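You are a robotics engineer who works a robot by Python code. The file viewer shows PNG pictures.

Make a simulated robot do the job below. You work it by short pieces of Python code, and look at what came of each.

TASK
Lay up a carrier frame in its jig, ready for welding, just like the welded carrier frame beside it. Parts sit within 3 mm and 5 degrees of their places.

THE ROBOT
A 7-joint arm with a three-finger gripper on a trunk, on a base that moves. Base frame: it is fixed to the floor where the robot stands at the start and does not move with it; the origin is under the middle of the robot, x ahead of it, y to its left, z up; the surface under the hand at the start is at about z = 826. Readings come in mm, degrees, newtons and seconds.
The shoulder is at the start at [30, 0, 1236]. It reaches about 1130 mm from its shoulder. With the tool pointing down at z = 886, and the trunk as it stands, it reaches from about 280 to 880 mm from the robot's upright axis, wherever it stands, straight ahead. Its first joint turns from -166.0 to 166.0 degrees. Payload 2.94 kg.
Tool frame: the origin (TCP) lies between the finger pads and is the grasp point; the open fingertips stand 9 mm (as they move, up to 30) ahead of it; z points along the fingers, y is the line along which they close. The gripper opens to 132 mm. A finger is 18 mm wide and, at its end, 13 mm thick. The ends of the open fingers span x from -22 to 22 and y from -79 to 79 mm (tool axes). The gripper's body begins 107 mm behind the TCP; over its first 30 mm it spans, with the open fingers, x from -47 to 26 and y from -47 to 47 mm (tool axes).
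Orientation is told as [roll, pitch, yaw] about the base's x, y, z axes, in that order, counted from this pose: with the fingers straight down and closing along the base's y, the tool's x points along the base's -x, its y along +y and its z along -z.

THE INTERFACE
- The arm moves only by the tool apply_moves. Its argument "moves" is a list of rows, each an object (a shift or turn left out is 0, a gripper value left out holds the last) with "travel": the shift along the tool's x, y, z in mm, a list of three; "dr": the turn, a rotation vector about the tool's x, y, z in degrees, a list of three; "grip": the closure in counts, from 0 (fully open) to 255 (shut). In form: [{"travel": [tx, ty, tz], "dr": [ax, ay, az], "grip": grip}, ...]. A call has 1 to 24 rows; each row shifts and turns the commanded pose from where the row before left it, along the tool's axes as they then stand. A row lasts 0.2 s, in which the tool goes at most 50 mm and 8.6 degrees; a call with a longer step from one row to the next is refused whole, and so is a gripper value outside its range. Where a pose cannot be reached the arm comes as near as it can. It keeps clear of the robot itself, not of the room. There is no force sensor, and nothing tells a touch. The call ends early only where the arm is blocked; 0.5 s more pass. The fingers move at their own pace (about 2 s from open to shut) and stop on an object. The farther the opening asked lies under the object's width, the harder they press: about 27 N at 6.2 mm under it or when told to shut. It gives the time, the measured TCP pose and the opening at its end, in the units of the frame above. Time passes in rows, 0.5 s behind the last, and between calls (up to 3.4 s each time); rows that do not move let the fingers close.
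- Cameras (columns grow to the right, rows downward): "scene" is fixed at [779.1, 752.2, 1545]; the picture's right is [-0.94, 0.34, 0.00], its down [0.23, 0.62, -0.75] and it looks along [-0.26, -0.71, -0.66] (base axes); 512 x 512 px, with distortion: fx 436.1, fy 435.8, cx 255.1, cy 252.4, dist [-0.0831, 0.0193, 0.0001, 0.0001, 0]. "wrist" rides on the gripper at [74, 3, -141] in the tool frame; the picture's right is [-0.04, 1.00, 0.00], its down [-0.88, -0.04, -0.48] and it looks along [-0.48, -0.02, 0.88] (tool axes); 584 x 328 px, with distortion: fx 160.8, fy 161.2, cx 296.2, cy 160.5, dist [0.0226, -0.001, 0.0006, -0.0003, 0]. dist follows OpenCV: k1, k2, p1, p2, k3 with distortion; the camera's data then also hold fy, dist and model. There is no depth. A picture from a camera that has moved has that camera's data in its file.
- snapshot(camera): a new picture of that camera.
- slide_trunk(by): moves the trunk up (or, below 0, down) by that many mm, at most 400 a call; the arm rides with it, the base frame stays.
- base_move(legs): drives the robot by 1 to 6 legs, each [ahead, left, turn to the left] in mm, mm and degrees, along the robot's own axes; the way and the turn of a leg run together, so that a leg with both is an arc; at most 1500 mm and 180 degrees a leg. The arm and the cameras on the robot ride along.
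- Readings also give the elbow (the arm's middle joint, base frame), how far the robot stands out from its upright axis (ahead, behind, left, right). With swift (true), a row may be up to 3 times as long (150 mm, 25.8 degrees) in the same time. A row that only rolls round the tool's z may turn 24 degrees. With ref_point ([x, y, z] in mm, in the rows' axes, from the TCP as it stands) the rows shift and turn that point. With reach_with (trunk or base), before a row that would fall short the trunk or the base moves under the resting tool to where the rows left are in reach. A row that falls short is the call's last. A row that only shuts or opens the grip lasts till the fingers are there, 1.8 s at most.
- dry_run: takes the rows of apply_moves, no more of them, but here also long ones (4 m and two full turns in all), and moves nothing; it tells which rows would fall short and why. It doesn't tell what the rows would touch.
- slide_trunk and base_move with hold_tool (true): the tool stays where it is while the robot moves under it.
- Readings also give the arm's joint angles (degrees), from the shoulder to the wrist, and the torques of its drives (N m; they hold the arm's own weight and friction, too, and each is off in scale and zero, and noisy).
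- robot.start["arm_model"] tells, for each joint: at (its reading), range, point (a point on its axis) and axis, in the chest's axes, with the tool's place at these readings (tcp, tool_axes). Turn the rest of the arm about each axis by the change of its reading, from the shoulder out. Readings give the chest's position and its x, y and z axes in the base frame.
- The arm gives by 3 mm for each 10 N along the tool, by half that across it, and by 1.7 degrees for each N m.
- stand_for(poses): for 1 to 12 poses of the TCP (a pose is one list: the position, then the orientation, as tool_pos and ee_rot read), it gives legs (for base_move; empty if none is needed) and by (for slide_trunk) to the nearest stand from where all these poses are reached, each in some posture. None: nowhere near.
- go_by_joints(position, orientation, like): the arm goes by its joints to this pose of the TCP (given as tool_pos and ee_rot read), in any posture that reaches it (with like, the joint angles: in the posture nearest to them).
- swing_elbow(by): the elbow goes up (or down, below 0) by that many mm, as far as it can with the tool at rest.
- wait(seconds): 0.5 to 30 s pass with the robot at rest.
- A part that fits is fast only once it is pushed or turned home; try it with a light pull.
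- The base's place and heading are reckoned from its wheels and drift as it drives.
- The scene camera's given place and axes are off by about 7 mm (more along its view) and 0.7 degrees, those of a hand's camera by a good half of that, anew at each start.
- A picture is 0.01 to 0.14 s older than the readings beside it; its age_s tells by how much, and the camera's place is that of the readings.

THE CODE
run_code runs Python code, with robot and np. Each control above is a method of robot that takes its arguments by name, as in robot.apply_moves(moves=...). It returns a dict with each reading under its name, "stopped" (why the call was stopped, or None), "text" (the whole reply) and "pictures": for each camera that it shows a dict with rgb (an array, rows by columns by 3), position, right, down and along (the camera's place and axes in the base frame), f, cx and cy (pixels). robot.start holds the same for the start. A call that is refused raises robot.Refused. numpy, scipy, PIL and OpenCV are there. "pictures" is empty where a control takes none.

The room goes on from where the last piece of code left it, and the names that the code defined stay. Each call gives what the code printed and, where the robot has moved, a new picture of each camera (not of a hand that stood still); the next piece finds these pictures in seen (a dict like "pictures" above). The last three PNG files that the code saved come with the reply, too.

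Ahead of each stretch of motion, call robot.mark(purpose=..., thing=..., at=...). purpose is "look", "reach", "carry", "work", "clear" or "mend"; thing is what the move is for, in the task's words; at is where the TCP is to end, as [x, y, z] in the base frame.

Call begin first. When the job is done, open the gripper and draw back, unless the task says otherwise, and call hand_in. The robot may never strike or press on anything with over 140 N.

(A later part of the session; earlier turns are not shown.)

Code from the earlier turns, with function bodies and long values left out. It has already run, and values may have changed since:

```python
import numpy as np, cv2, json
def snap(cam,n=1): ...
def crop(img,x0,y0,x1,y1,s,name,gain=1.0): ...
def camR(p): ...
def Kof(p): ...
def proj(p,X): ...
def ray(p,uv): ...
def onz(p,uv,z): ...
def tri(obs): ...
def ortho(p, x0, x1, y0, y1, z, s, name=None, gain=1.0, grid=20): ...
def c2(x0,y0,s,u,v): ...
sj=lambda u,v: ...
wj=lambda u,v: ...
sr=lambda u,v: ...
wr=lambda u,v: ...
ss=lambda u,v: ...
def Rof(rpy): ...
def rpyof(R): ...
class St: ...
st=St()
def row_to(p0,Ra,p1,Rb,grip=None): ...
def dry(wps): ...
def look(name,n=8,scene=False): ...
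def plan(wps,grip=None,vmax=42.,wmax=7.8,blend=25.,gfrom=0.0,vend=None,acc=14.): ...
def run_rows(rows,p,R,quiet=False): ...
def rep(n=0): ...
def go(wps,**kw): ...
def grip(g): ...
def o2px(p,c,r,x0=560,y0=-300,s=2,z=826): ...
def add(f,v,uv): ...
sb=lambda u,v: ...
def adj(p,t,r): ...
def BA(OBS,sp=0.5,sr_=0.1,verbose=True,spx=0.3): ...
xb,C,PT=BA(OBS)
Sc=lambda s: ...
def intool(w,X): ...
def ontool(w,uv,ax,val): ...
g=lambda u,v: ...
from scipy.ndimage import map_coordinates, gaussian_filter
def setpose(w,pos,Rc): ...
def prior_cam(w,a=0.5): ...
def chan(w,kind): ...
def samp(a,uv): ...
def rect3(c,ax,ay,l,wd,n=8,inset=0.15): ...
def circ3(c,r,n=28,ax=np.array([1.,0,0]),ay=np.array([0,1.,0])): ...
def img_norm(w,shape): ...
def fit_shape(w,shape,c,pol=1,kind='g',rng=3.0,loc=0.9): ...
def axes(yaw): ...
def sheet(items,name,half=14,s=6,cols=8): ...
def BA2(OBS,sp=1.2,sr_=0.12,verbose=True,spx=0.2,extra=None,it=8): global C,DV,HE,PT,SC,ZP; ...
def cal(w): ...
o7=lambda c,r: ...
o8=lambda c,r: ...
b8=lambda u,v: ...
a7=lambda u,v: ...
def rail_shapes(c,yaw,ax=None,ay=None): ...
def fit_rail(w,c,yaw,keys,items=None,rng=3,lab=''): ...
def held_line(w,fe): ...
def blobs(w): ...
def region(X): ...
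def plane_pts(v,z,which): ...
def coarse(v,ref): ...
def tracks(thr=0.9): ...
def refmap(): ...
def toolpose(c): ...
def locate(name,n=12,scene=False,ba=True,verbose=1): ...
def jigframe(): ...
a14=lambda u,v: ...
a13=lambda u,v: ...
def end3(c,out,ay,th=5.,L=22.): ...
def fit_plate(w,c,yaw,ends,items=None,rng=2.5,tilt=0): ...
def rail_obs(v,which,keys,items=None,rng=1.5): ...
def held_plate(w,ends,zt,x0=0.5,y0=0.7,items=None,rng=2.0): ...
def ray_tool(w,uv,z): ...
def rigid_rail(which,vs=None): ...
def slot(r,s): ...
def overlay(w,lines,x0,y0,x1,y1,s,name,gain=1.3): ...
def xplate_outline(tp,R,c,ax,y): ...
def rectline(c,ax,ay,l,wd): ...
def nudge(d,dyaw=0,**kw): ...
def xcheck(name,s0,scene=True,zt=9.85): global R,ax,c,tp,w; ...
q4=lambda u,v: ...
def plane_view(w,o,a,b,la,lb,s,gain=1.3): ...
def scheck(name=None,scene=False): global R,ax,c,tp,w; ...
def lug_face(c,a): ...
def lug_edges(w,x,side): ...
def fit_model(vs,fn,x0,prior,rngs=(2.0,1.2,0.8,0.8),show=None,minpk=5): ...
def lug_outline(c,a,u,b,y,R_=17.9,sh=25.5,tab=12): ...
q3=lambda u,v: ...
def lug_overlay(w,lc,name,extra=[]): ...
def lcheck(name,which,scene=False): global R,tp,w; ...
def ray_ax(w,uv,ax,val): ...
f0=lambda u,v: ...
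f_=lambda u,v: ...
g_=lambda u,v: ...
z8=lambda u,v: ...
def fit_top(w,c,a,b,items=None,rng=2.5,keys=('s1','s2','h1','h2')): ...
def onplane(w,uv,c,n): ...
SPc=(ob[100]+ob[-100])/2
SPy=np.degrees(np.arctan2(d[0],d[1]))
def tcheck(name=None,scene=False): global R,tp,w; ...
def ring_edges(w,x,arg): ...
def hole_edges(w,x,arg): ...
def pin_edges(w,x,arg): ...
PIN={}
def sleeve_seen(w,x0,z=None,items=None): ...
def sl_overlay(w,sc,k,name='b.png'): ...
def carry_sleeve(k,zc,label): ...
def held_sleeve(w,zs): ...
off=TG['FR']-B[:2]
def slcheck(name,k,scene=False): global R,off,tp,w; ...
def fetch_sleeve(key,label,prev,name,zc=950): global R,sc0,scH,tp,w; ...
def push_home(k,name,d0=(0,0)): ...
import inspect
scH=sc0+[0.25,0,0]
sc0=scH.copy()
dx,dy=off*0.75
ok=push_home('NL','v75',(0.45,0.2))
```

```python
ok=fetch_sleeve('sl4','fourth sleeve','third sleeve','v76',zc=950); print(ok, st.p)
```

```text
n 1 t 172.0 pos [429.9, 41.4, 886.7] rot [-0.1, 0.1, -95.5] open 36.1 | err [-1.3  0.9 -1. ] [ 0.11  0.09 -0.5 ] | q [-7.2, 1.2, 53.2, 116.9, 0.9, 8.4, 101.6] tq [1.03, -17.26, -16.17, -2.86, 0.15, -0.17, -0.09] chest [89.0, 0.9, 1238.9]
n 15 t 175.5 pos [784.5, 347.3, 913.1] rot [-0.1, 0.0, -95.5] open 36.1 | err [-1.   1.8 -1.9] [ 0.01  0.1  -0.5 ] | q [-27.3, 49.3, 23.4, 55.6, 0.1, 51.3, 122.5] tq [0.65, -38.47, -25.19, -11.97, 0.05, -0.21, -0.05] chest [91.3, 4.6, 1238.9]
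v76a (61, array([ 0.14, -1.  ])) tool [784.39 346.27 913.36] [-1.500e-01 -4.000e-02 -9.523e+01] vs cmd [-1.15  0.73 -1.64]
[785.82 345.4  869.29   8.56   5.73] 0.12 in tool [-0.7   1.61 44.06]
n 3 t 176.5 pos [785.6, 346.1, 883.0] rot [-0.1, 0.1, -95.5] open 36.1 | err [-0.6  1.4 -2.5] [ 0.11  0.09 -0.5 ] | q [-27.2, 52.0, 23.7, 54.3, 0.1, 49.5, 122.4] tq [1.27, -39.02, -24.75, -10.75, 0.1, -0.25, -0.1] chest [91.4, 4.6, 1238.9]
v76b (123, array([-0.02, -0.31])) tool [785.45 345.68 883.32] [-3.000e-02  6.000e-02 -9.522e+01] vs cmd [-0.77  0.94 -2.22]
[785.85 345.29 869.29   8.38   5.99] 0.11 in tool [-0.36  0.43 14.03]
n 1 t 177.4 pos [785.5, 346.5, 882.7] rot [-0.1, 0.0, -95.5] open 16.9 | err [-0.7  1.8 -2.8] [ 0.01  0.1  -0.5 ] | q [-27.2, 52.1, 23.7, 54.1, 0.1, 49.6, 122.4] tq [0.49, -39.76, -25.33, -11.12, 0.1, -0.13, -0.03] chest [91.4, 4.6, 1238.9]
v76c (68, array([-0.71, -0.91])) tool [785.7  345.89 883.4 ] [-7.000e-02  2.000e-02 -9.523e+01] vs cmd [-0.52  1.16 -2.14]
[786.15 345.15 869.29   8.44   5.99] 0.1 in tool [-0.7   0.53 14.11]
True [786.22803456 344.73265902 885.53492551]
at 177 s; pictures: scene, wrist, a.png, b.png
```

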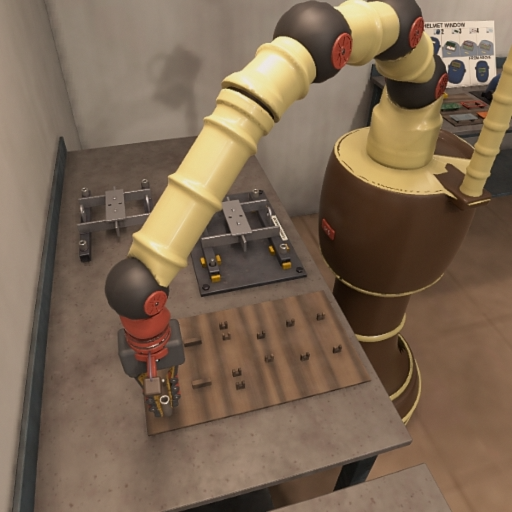

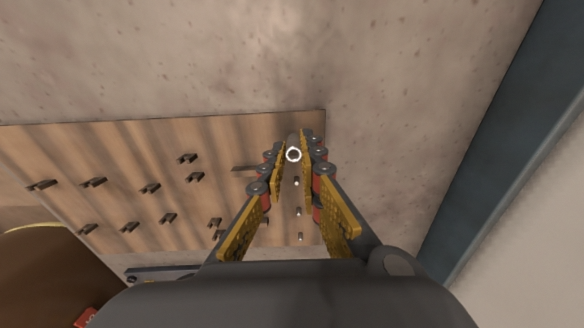

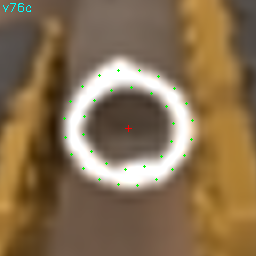

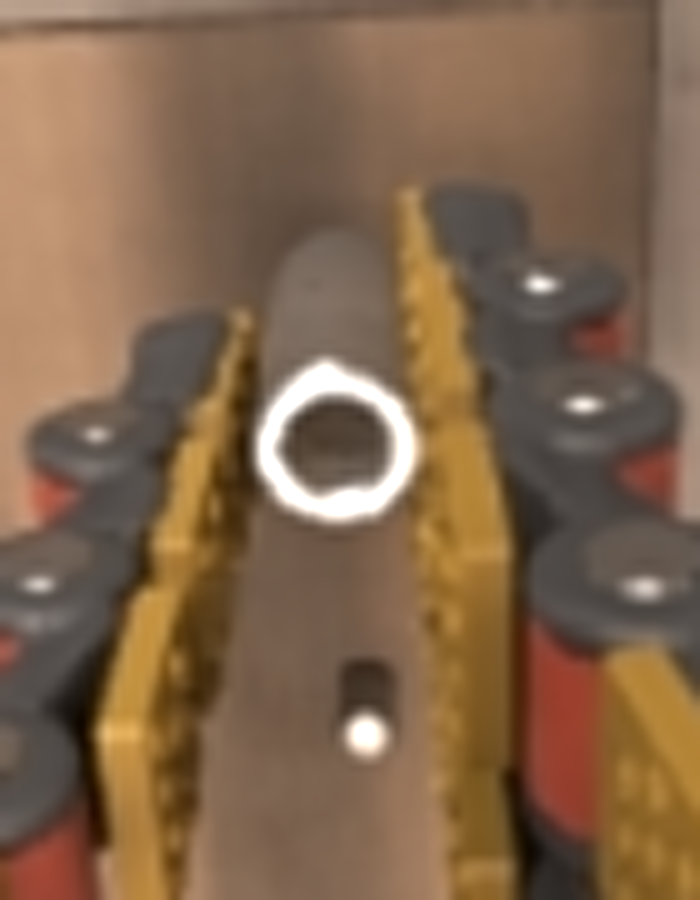

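```python
scH=sc0+[0.3,0,0]; sc0=scH.copy()
carry_sleeve('FL',954,'fourth sleeve')
B=slcheck('v77','FL',True)
print(st.p)
```

```text
n 14 t 180.7 pos [606.2, 26.8, 936.1] rot [-0.2, 0.0, -95.4] open 16.9 | err [0.4 0.5 0.1] [ 0.02  0.2  -0.4 ] | q [-3.0, 13.0, 41.6, 97.5, 0.1, 27.7, 98.1] tq [0.63, -24.96, -20.48, -7.46, 0.02, -0.11, 0.01] chest [90.5, 1.7, 1238.5]
v77 (167, array([-0.12, -0.42])) tool [606.45  26.92 935.94] [-1.50e-01 -6.00e-02 -9.52e+01] vs cmd [ 0.66  0.58 -0.07]
bottom [606.79  26.42 876.83] target - bottom [-1.2  -0.93] hole [-0.97 -0.71] pin [-1.55 -1.24]
[605.79092365  26.34319558 936.00587216]
at 181 s; pictures: scene, wrist, b.png
```

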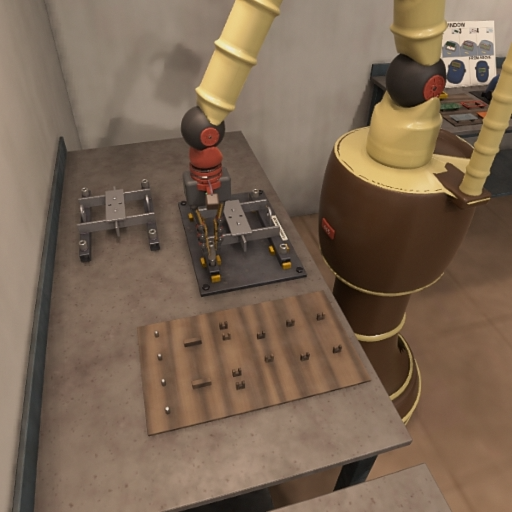

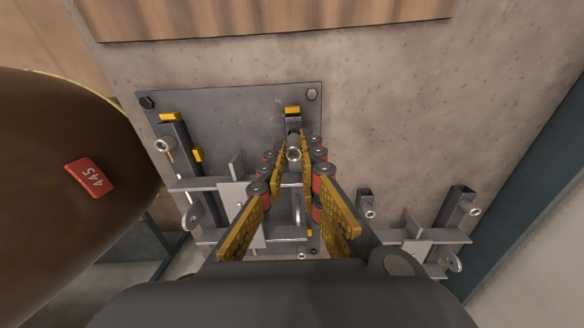

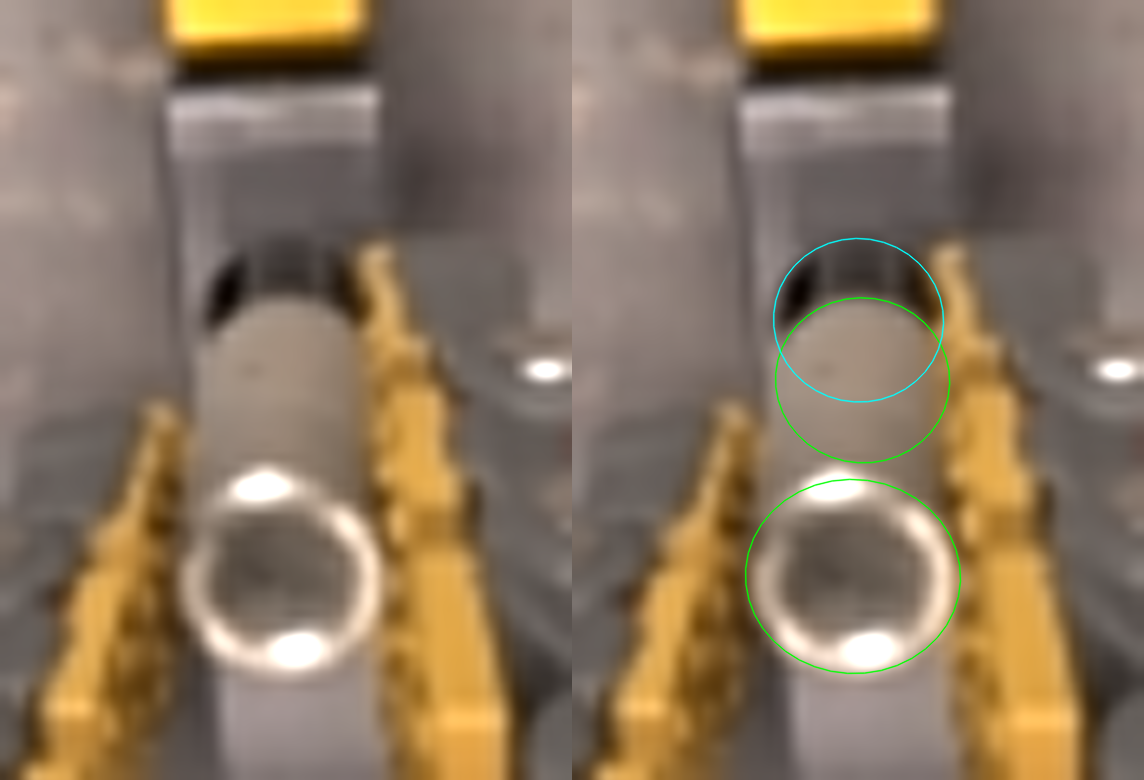

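```python
dx,dy=off*0.62
robot.mark(purpose='carry',thing='fourth sleeve',at=[605,26,889])
go([(st.p+[dx,dy,-2.5],st.R),(st.p+[dx,dy,-17.8],st.R)],acc=2.5,vend=2.5,vmax=5,wmax=1,blend=1); B=slcheck('v78','FL')
```

```text
n 5 t 182.0 pos [605.4, 25.9, 917.9] rot [0.1, -0.2, -95.2] open 16.9 | err [ 0.4  0.1 -0.3] [-0.21 -0.08 -0.2 ] | q [-3.1, 14.5, 42.6, 96.9, -0.3, 25.6, 98.6] tq [-0.11, -23.83, -18.82, -5.88, 0.16, 0.35, 0.12] chest [91.5, 1.5, 1237.9]
v78 (170, array([ 0.22, -0.12])) tool [604.76  26.29 917.92] [ 7.000e-02 -2.800e-01 -9.528e+01] vs cmd [-0.29  0.52 -0.29]
bottom [605.29  25.55 858.81] target - bottom [ 0.29 -0.05] hole [0.53 0.16] pin [-0.06 -0.37]
at 182 s; pictures: scene, wrist, b.png
```

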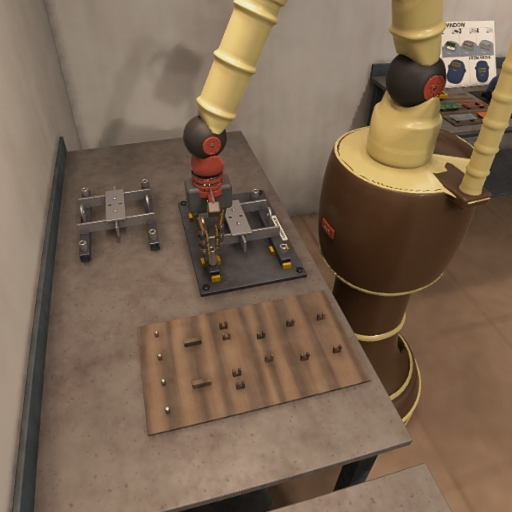

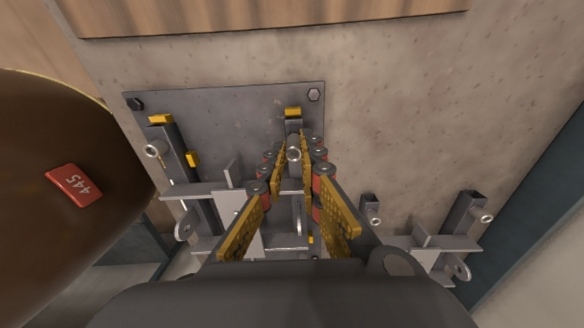

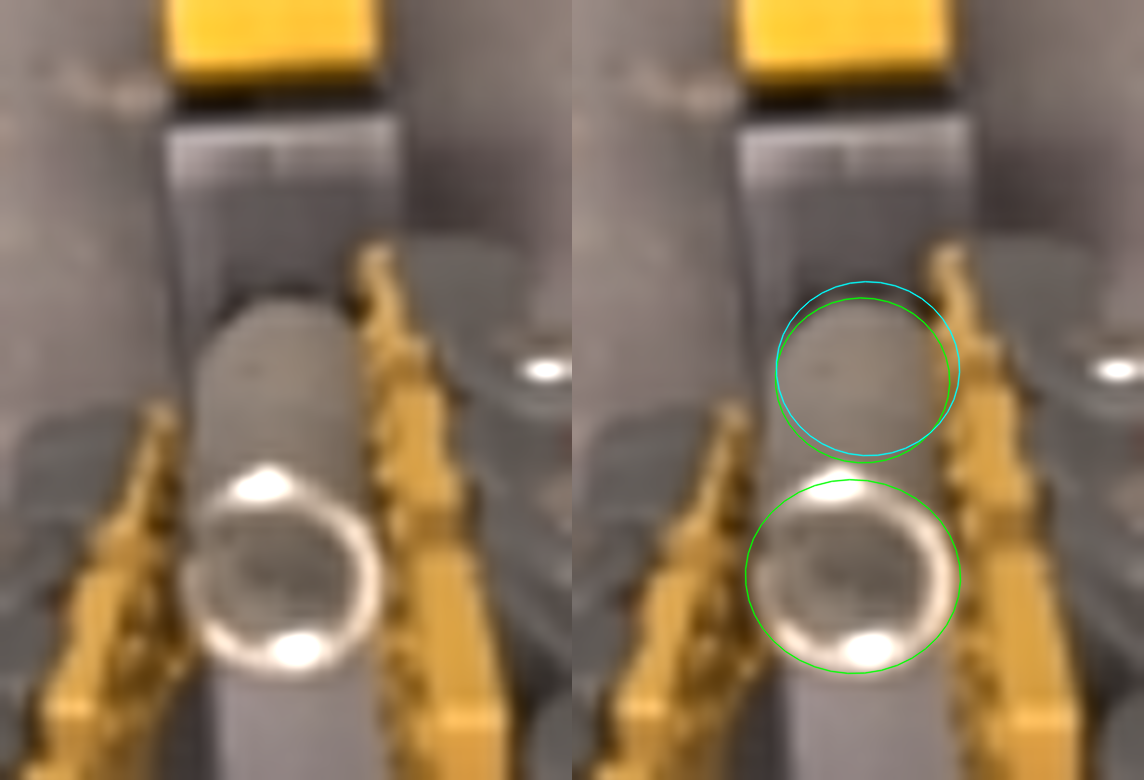

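```python
ok=push_home('FL','v79',(0.3,0.0)); print(ok, st.p)
```

```text
n 4 t 183.2 pos [605.3, 25.4, 910.8] rot [0.2, 0.0, -95.3] open 16.9 | err [-0.  -0.4 -0.9] [-0.02 -0.2  -0.3 ] | q [-3.0, 15.3, 43.0, 96.4, -0.1, 24.9, 98.3] tq [-0.4, -24.65, -20.2, -6.9, 0.12, 0.22, 0.08] chest [91.5, 1.7, 1237.9]
v79a (167, array([0.23, 0.07])) tool [604.89  26.17 911.15] [ 8.00e-02 -1.20e-01 -9.52e+01] vs cmd [-0.46  0.41 -0.55]
bottom [605.45  25.6  852.05] target - bottom [ 0.13 -0.1 ] hole [0.37 0.11] pin [-0.22 -0.42]
n 7 t 184.8 pos [604.9, 25.5, 888.1] rot [0.2, 0.0, -95.3] open 16.9 | err [-0.5 -0.2 -1. ] [-0.02 -0.2  -0.3 ] | q [-3.0, 17.5, 43.9, 95.3, 0.0, 23.0, 98.2] tq [0.28, -24.1, -18.88, -5.4, 0.15, -0.03, -0.07] chest [91.3, 1.8, 1237.9]
v79b (170, array([ 0.59, -0.31])) tool [604.67  26.11 889.25] [ 1.300e-01 -3.000e-02 -9.522e+01] vs cmd [-0.76  0.4   0.19]
bottom [605.29  25.61 830.15] target - bottom [ 0.29 -0.11] hole [0.53 0.1 ] pin [-0.06 -0.43]
top z 875.1480807266978
True [605.42776252  25.70741771 889.05953217]
at 185 s; pictures: scene, wrist, b.png
```

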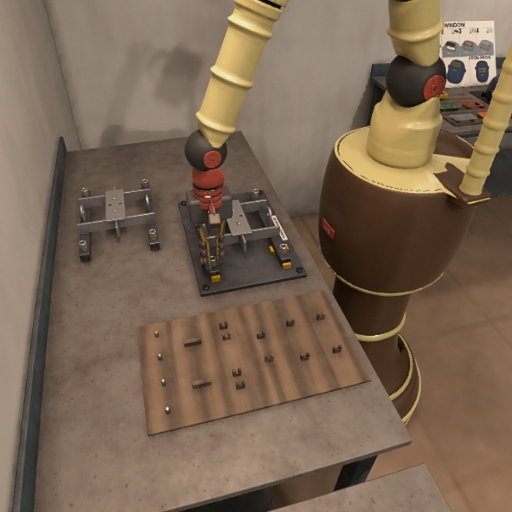

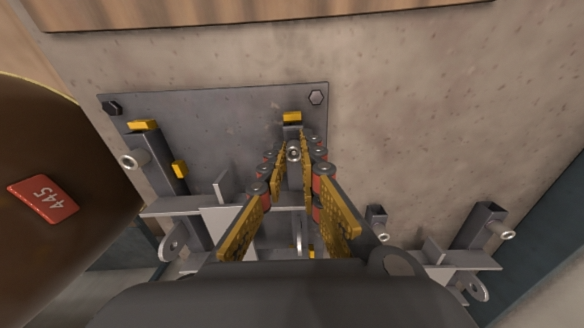

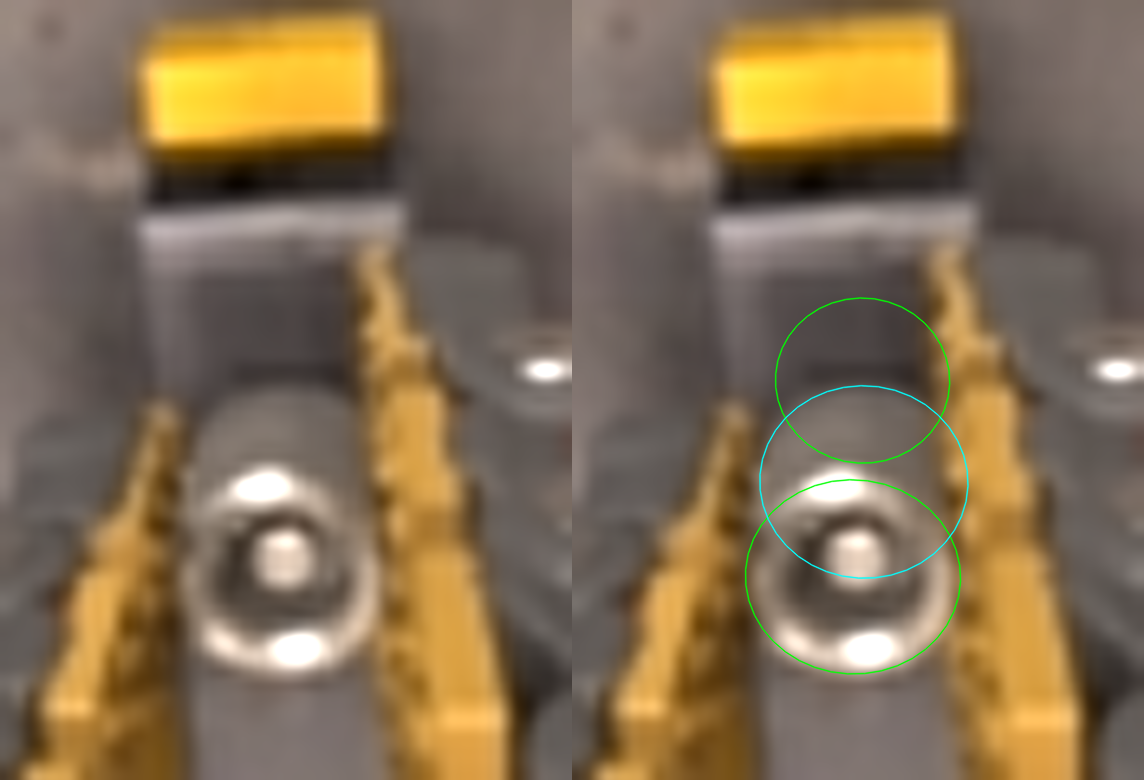

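```python
robot.mark(purpose='clear',thing='fourth sleeve',at=[605,25,1040])
grip(186)
go([([st.p[0],st.p[1],1040],st.R)],grip=0,gfrom=0.45,acc=10,vend=10)
w=locate('v80',scene=True,verbose=False)
print([k for k in w.keys()])
s=snap('scene',12)
crop(s['f32'] if isinstance(s,dict) else s,65,165,315,300,5,'a.png',1.2)
crop(w['f32'],170,70,450,270,5,'b.png',1.2)
```

```text
n 1 t 185.7 pos [603.9, 27.0, 888.1] rot [0.1, -0.1, -95.3] open 36.0 | err [-1.5  1.3 -1. ] [-0.11 -0.09 -0.3 ] | q [-3.0, 17.6, 44.0, 95.2, -0.1, 23.0, 98.4] tq [1.12, -25.93, -20.21, -6.27, 0.05, -0.11, -0.02] chest [91.4, 2.0, 1237.9]
n 7 t 188.1 pos [603.2, 27.1, 1039.9] rot [0.3, -0.1, -95.3] open 132.1 | err [-2.2  1.4 -0.1] [-0.13 -0.29 -0.3 ] | q [-3.0, 4.1, 36.1, 100.9, -0.1, 38.4, 98.3] tq [0.64, -21.76, -20.7, -9.26, -0.05, -0.12, 0.05] chest [90.1, 2.4, 1239.3]
v80 (60, array([ 0.16, -0.62])) tool [ 604.     26.46 1039.79] [  0.22  -0.13 -95.22] vs cmd [-1.43  0.75 -0.21]
['position', 'right', 'down', 'along', 'f', 'cx', 'cy', 'fy', 'dist', 'model', 'age_s', 'rgb', 'f32', 'name', 'tp', 'rpy', 'open', 'q', 'scene', '_bl']
at 188 s; pictures: scene, wrist, a.png, b.png
```

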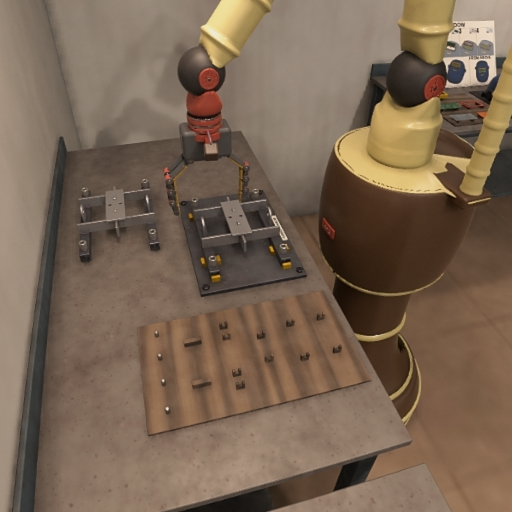

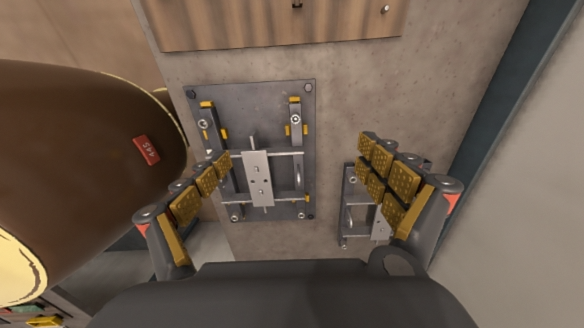

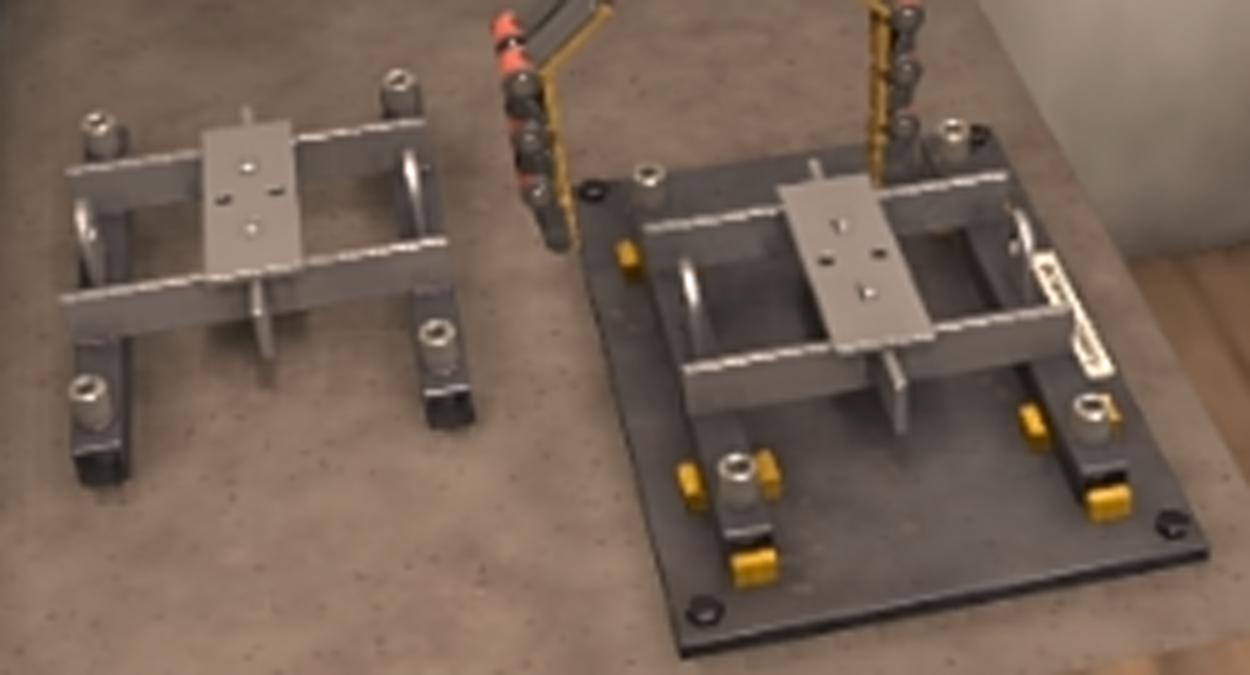

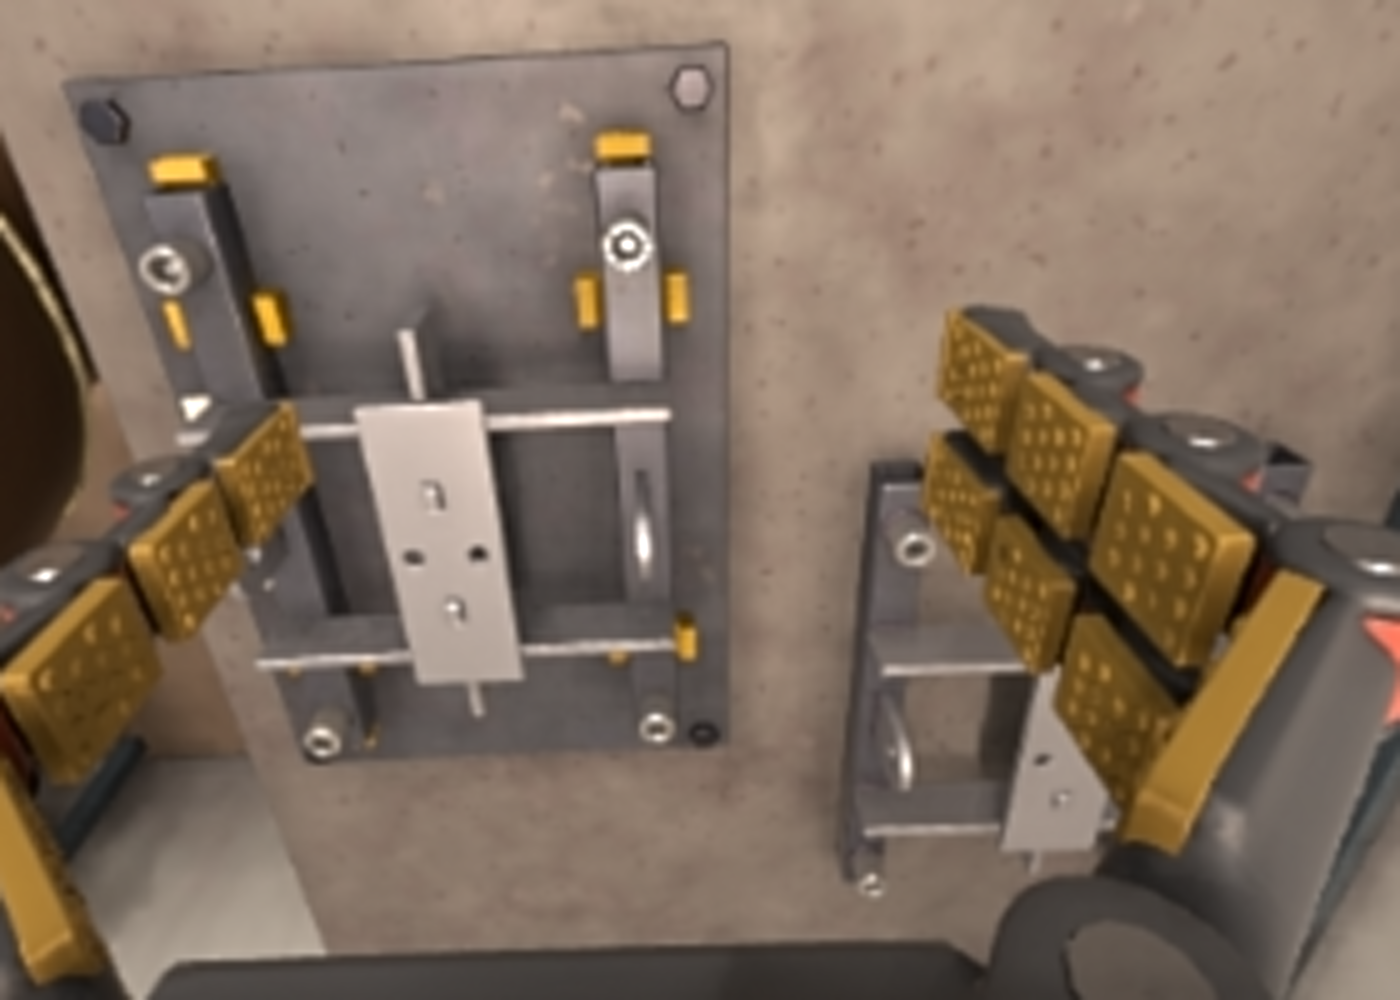

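```python
def ringfit(views,x0):
    x,e=fit_model([(v,0) for v in views],ring_edges,np.r_[x0[:3],8.84,5.42],np.array([3,3,4,.3,.3]),rngs=(2.5,1.2,.8),show=('a.png',16,8,1)); return x,e
for k,vs in [('NL',['v77','v78','v79a','v79b','v80']),('FL',['v80','v79b']),('FR',['v73','v77','v80']),('NR',['v73','v80'])]:
    try:
        x,e=ringfit(vs,np.r_[PIN[k][:2],875]); print(k,x.round(2),round(e,2),'vs pin',(x[:2]-PIN[k][:2]).round(2))
    except Exception as ex: print(k,'fail',ex)
s=snap('scene',16); img=s['f32'] if isinstance(s,dict) else s
crop(img,170,170,305,295,8,'b.png',1.25)
crop(img,65,165,175,275,9,'c.png',1.25)
```

```text
NL [431.15  40.98 875.29   8.81   5.45] 0.12 vs pin [-0.06  0.72]
FL [603.88  23.73 872.57   7.52   4.85] 0.17 vs pin [-1.36 -1.45]
FR [ 584.67 -221.38  877.06    9.45    4.36] 0.13 vs pin [0.97 1.51]
NR [ 410.81 -210.26  876.32    7.31    7.27] 0.17 vs pin [ 0.97 -1.65]
at 188 s; pictures: a.png, b.png, c.png
```

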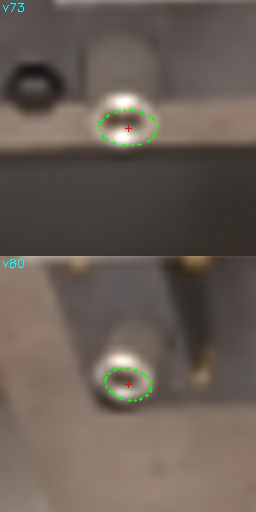

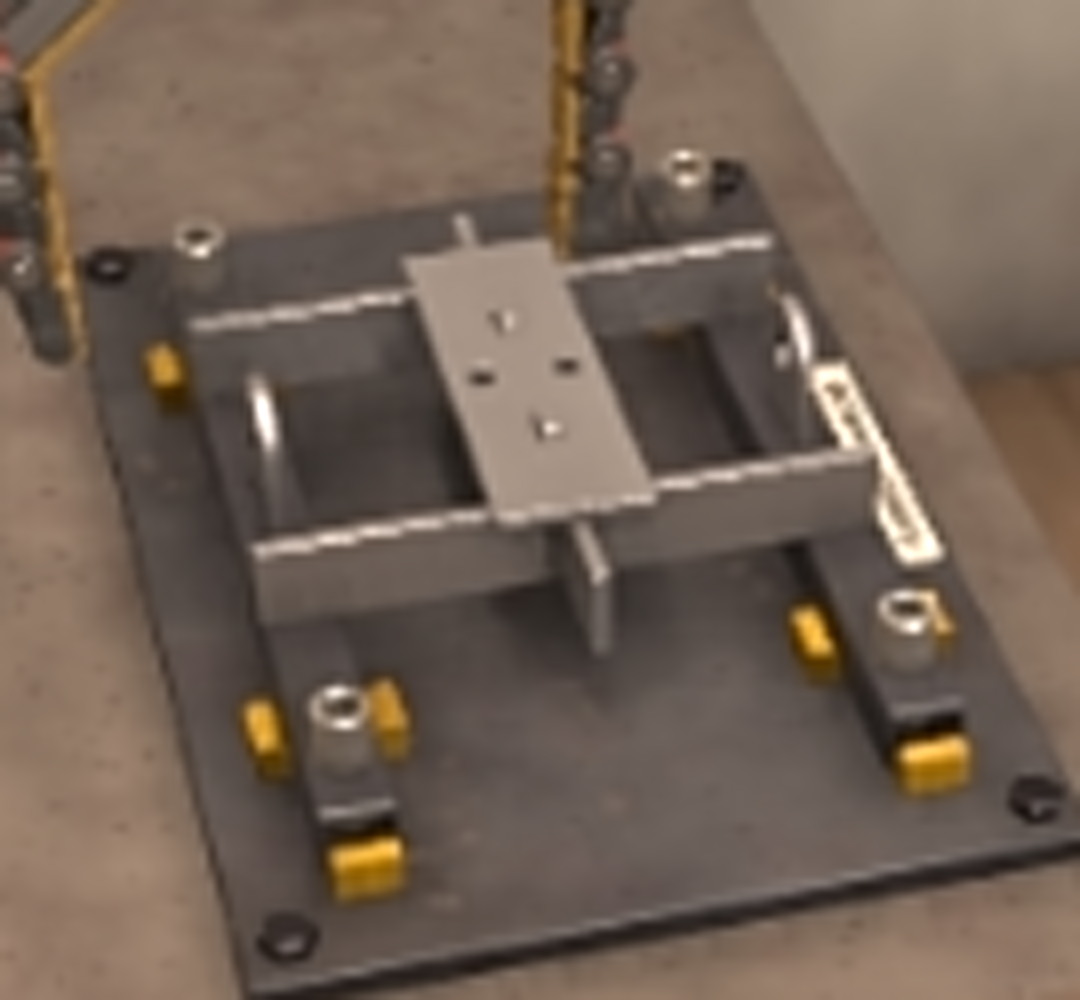

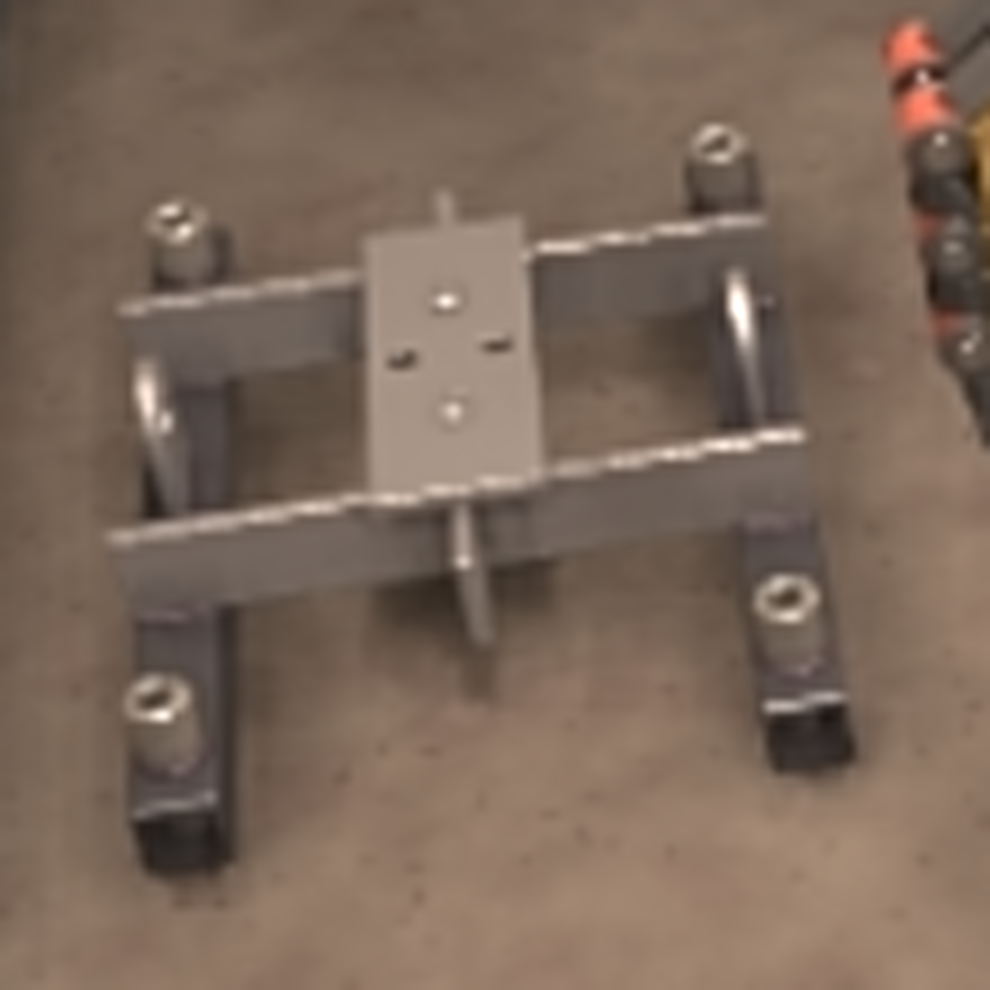

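```python
import types
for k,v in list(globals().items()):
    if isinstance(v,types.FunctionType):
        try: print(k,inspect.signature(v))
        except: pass
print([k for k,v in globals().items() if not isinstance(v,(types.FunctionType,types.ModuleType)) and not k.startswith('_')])
print(list(C.keys()))
```

```text
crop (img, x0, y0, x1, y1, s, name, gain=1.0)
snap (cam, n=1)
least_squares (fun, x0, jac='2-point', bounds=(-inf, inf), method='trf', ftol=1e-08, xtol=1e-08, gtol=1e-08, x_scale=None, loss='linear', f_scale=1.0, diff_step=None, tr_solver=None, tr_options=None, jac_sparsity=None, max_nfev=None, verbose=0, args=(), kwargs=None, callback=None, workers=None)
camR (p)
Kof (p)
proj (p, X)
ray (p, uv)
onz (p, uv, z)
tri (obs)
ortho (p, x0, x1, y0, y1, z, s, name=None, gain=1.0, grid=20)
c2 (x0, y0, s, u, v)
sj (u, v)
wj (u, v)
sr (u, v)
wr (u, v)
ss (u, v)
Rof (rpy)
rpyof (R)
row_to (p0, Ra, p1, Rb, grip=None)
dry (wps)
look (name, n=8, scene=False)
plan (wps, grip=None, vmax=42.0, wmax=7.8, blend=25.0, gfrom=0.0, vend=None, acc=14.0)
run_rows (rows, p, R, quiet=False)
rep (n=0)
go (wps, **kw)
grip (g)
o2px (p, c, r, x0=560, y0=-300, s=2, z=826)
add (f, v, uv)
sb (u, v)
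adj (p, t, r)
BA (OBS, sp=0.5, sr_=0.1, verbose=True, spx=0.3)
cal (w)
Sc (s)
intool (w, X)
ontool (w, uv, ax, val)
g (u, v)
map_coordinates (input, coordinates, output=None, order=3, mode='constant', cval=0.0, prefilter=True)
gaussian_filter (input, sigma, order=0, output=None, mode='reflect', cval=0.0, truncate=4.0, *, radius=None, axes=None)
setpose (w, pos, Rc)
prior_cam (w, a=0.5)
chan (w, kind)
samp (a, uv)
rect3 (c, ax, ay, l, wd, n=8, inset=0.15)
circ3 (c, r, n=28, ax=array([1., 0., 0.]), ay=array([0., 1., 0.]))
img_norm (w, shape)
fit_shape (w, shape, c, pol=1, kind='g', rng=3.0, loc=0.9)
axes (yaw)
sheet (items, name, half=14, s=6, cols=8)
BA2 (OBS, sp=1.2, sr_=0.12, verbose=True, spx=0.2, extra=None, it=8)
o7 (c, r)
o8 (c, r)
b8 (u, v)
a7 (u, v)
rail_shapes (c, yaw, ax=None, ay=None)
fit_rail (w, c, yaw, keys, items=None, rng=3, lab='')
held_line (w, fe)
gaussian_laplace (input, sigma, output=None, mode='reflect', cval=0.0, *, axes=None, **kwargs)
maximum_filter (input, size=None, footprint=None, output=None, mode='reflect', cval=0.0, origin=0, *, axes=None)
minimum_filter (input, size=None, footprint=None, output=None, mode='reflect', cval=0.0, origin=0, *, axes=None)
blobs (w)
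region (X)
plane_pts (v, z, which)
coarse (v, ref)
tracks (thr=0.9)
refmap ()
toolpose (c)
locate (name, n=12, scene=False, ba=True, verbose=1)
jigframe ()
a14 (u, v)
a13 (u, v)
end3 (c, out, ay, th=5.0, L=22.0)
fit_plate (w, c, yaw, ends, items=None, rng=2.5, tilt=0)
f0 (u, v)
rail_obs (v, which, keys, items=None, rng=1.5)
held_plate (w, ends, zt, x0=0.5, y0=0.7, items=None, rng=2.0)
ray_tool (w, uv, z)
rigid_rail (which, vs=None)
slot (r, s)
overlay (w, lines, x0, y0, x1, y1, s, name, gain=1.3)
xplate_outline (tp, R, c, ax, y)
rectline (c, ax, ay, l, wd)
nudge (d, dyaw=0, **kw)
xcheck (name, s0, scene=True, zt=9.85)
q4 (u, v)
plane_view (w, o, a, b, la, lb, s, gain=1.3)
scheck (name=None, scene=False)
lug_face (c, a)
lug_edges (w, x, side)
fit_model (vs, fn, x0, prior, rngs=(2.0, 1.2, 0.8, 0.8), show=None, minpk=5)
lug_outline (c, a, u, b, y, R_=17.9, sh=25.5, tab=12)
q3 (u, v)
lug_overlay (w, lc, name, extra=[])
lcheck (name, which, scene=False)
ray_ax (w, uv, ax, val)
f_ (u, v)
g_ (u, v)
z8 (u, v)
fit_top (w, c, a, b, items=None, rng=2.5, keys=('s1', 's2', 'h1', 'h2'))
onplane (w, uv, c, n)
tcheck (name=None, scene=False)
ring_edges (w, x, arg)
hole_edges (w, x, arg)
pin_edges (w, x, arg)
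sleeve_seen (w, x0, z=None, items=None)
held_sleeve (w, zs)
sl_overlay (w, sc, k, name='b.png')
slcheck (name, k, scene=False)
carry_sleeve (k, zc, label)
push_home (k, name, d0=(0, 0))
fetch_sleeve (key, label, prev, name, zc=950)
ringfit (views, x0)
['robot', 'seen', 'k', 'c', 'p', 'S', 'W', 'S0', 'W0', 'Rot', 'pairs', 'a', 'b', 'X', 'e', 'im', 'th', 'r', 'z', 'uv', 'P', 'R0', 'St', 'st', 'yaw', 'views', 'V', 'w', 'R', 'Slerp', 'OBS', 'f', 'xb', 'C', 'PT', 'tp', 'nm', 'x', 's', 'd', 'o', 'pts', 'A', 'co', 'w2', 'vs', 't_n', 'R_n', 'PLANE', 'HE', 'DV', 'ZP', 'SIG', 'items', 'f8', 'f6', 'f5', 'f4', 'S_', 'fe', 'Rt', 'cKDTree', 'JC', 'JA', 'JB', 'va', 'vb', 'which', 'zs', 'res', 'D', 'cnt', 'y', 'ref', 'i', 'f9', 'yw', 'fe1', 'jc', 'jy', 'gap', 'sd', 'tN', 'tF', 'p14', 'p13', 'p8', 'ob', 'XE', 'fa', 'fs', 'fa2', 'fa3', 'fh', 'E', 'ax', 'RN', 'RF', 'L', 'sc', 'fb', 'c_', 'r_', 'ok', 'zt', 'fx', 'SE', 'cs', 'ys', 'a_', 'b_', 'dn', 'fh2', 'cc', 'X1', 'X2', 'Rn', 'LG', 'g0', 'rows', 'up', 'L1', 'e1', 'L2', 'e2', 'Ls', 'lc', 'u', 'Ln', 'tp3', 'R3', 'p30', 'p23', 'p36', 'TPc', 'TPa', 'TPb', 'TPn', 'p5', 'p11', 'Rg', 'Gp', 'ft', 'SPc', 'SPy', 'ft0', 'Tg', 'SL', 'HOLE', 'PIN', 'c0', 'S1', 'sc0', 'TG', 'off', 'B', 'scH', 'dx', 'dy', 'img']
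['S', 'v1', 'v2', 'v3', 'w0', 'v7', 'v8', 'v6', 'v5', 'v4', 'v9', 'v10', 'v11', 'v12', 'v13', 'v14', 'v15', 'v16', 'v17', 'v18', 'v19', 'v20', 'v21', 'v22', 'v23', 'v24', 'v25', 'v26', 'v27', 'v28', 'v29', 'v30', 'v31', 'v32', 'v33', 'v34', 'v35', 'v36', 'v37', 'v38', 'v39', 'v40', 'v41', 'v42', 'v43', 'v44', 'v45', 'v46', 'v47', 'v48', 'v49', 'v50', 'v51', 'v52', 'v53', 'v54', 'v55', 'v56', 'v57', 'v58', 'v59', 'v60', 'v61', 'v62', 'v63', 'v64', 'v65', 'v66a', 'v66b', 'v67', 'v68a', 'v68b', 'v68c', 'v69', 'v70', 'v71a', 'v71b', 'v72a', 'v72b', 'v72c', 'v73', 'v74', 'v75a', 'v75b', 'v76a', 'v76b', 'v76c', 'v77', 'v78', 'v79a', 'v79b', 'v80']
at 188 s; pictures: none, as the robot has not moved
```

```python
from PIL import Image
s=snap('scene',24); S2=Sc(s); C['Sfin']=S2; S2['name']='Sfin'
# ring centres in the scene picture: centroid of the bright ring
def ringc(w,X):
    uv=proj(w,X); uv=np.array(uv).ravel()
    g=w['f32'].astype(float).mean(2)
    best=None
    for du in np.arange(-2,2.01,.1):
        for dv in np.arange(-2,2.01,.1):
            P=proj(w,circ3(np.array(X,float),7.2)[0] if isinstance(circ3(np.array(X,float),7.2),tuple) else circ3(np.array(X,float),7.2))+[du,dv]
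            val=map_coordinates(g,[P[:,1],P[:,0]],order=1).mean()-map_coordinates(g,[[uv[1]+dv],[uv[0]+du]],order=1)[0]*.5
            if best is None or val>best[0]: best=(val,du,dv)
    return uv+best[1:],best
for k in PIN:
    X=np.r_[PIN[k][:2],875.]
    uv,b=ringc(S2,X); uw,b2=ringc(C['v80'],X)
    J=(np.array(proj(S2,X+[0,0,1]))-np.array(proj(S2,X))).ravel()
    print(k,'scene px off',np.round(b[1:],2),'-> dz',round(float(np.dot(b[1:],J)/np.dot(J,J)),1),'| wrist px off',np.round(b2[1:],2),'tri',tri([(S2,uv),(C['v80'],uw)])[0].round(1))
a=np.array([np.sin(np.radians(SPy)),np.cos(np.radians(SPy)),0]); b=np.array([a[1],-a[0],0])
o=np.r_[SPc[:2],890.7]
im1=plane_view(S2,o,b,-a,(-110,110),(-100,100),3,1.2); im2=plane_view(C['v80'],o,b,-a,(-110,110),(-100,100),3,1.0)
Image.fromarray(np.hstack([im1,im2])).save('a.png')
c=onz(S2,np.array([65+449/9-.5,165+355/9-.5]),885.5); print('sample top centre',c)
ax=onz(S2,np.array([65+452/9-.5,165+411/9-.5]),885.5)-onz(S2,np.array([65+445/9-.5,165+301/9-.5]),885.5); ax/=np.linalg.norm(ax); print(ax)
e1=onz(S2,np.array([65+110/9-.5,165+540/9-.5]),880.6); e2=onz(S2,np.array([65+802/9-.5,165+434/9-.5]),880.6); bb=(e1-e2)/np.linalg.norm(e1-e2); aa=np.array([-bb[1],bb[0],0]); print(bb,np.linalg.norm(e1-e2))
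im3=plane_view(S2,c,bb,-aa,(-110,110),(-100,100),3,1.2)
Image.fromarray(np.hstack([im1,im3])).save('b.png')
```

```text
NL scene px off [-1.5 -1.8] -> dz 5.3 | wrist px off [-0.8 -0.4] tri [436.6  43.1 884.8]
FL scene px off [-0.9 -1.3] -> dz 4.3 | wrist px off [-0.6  0.9] tri [605.4  24.2 878.4]
NR scene px off [-2.  -1.6] -> dz 5.2 | wrist px off [-0.2 -0.1] tri [ 424.6 -185.7  897.4]
FR scene px off [-2.  -1.3] -> dz 4.9 | wrist px off [0.2 0. ] tri [ 587.7 -215.2  884.2]
sample top centre [ 799.11894743 -263.1913506   885.5       ]
[0.06825834 0.99766768 0.        ]
[ 0.99742953 -0.07165421  0.        ] 196.33201825293168
at 188 s; pictures: a.png, b.png
```

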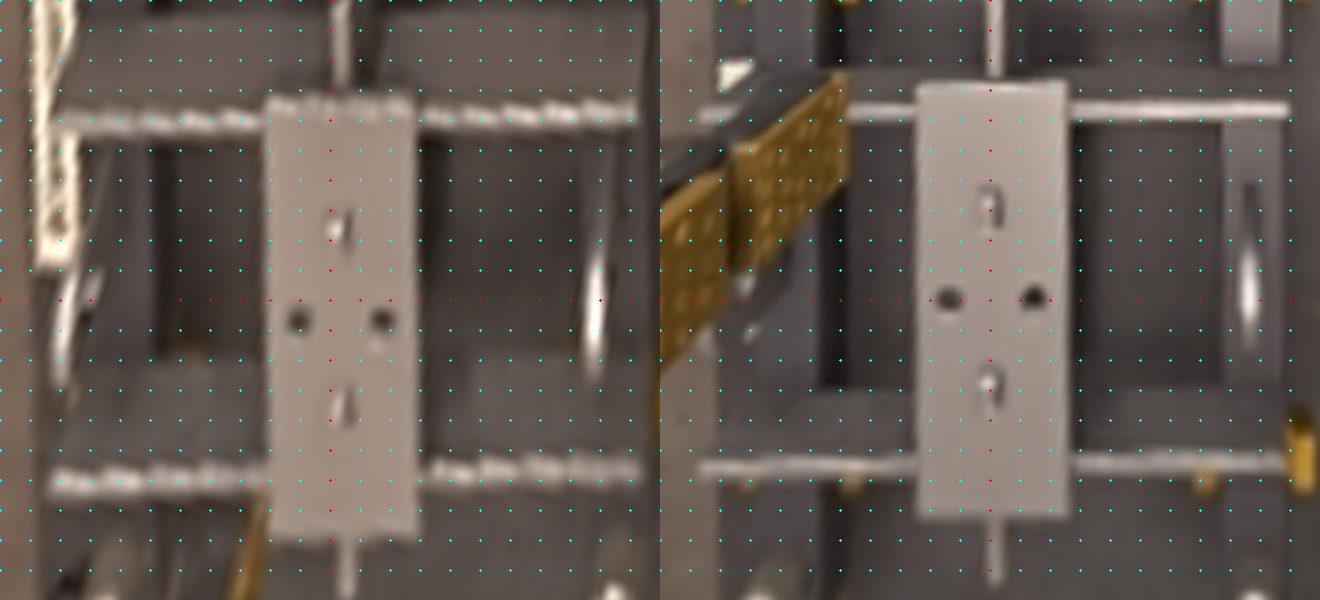

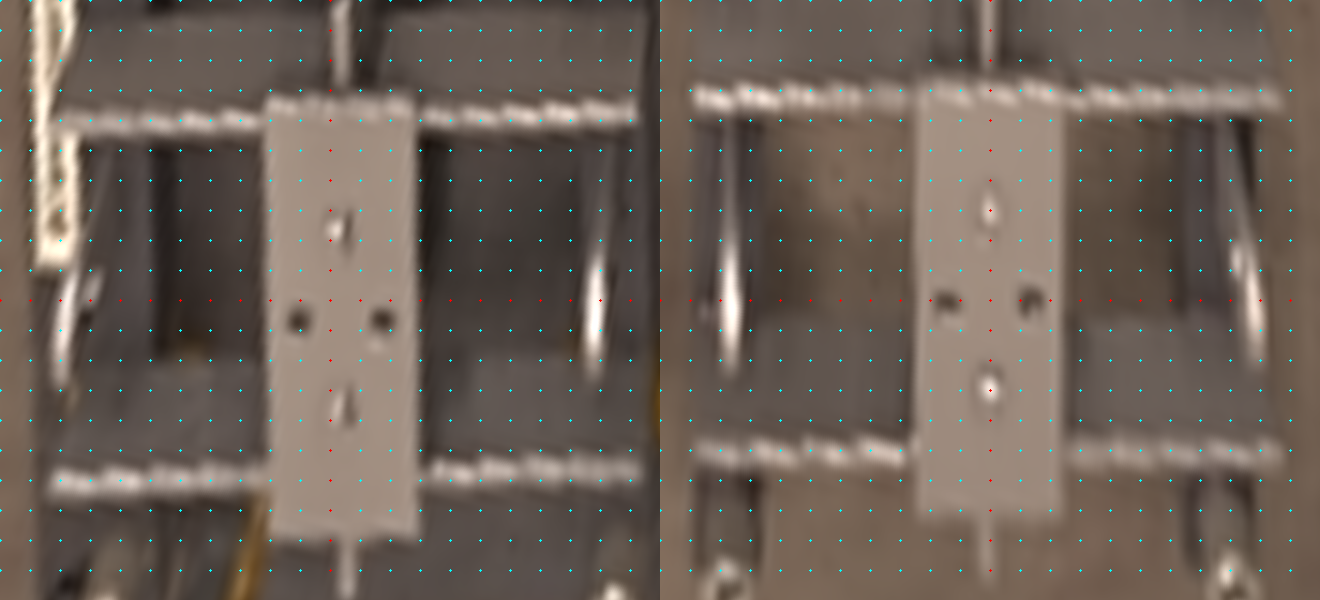

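Request:
hand_in()

```text
Handed in.
```

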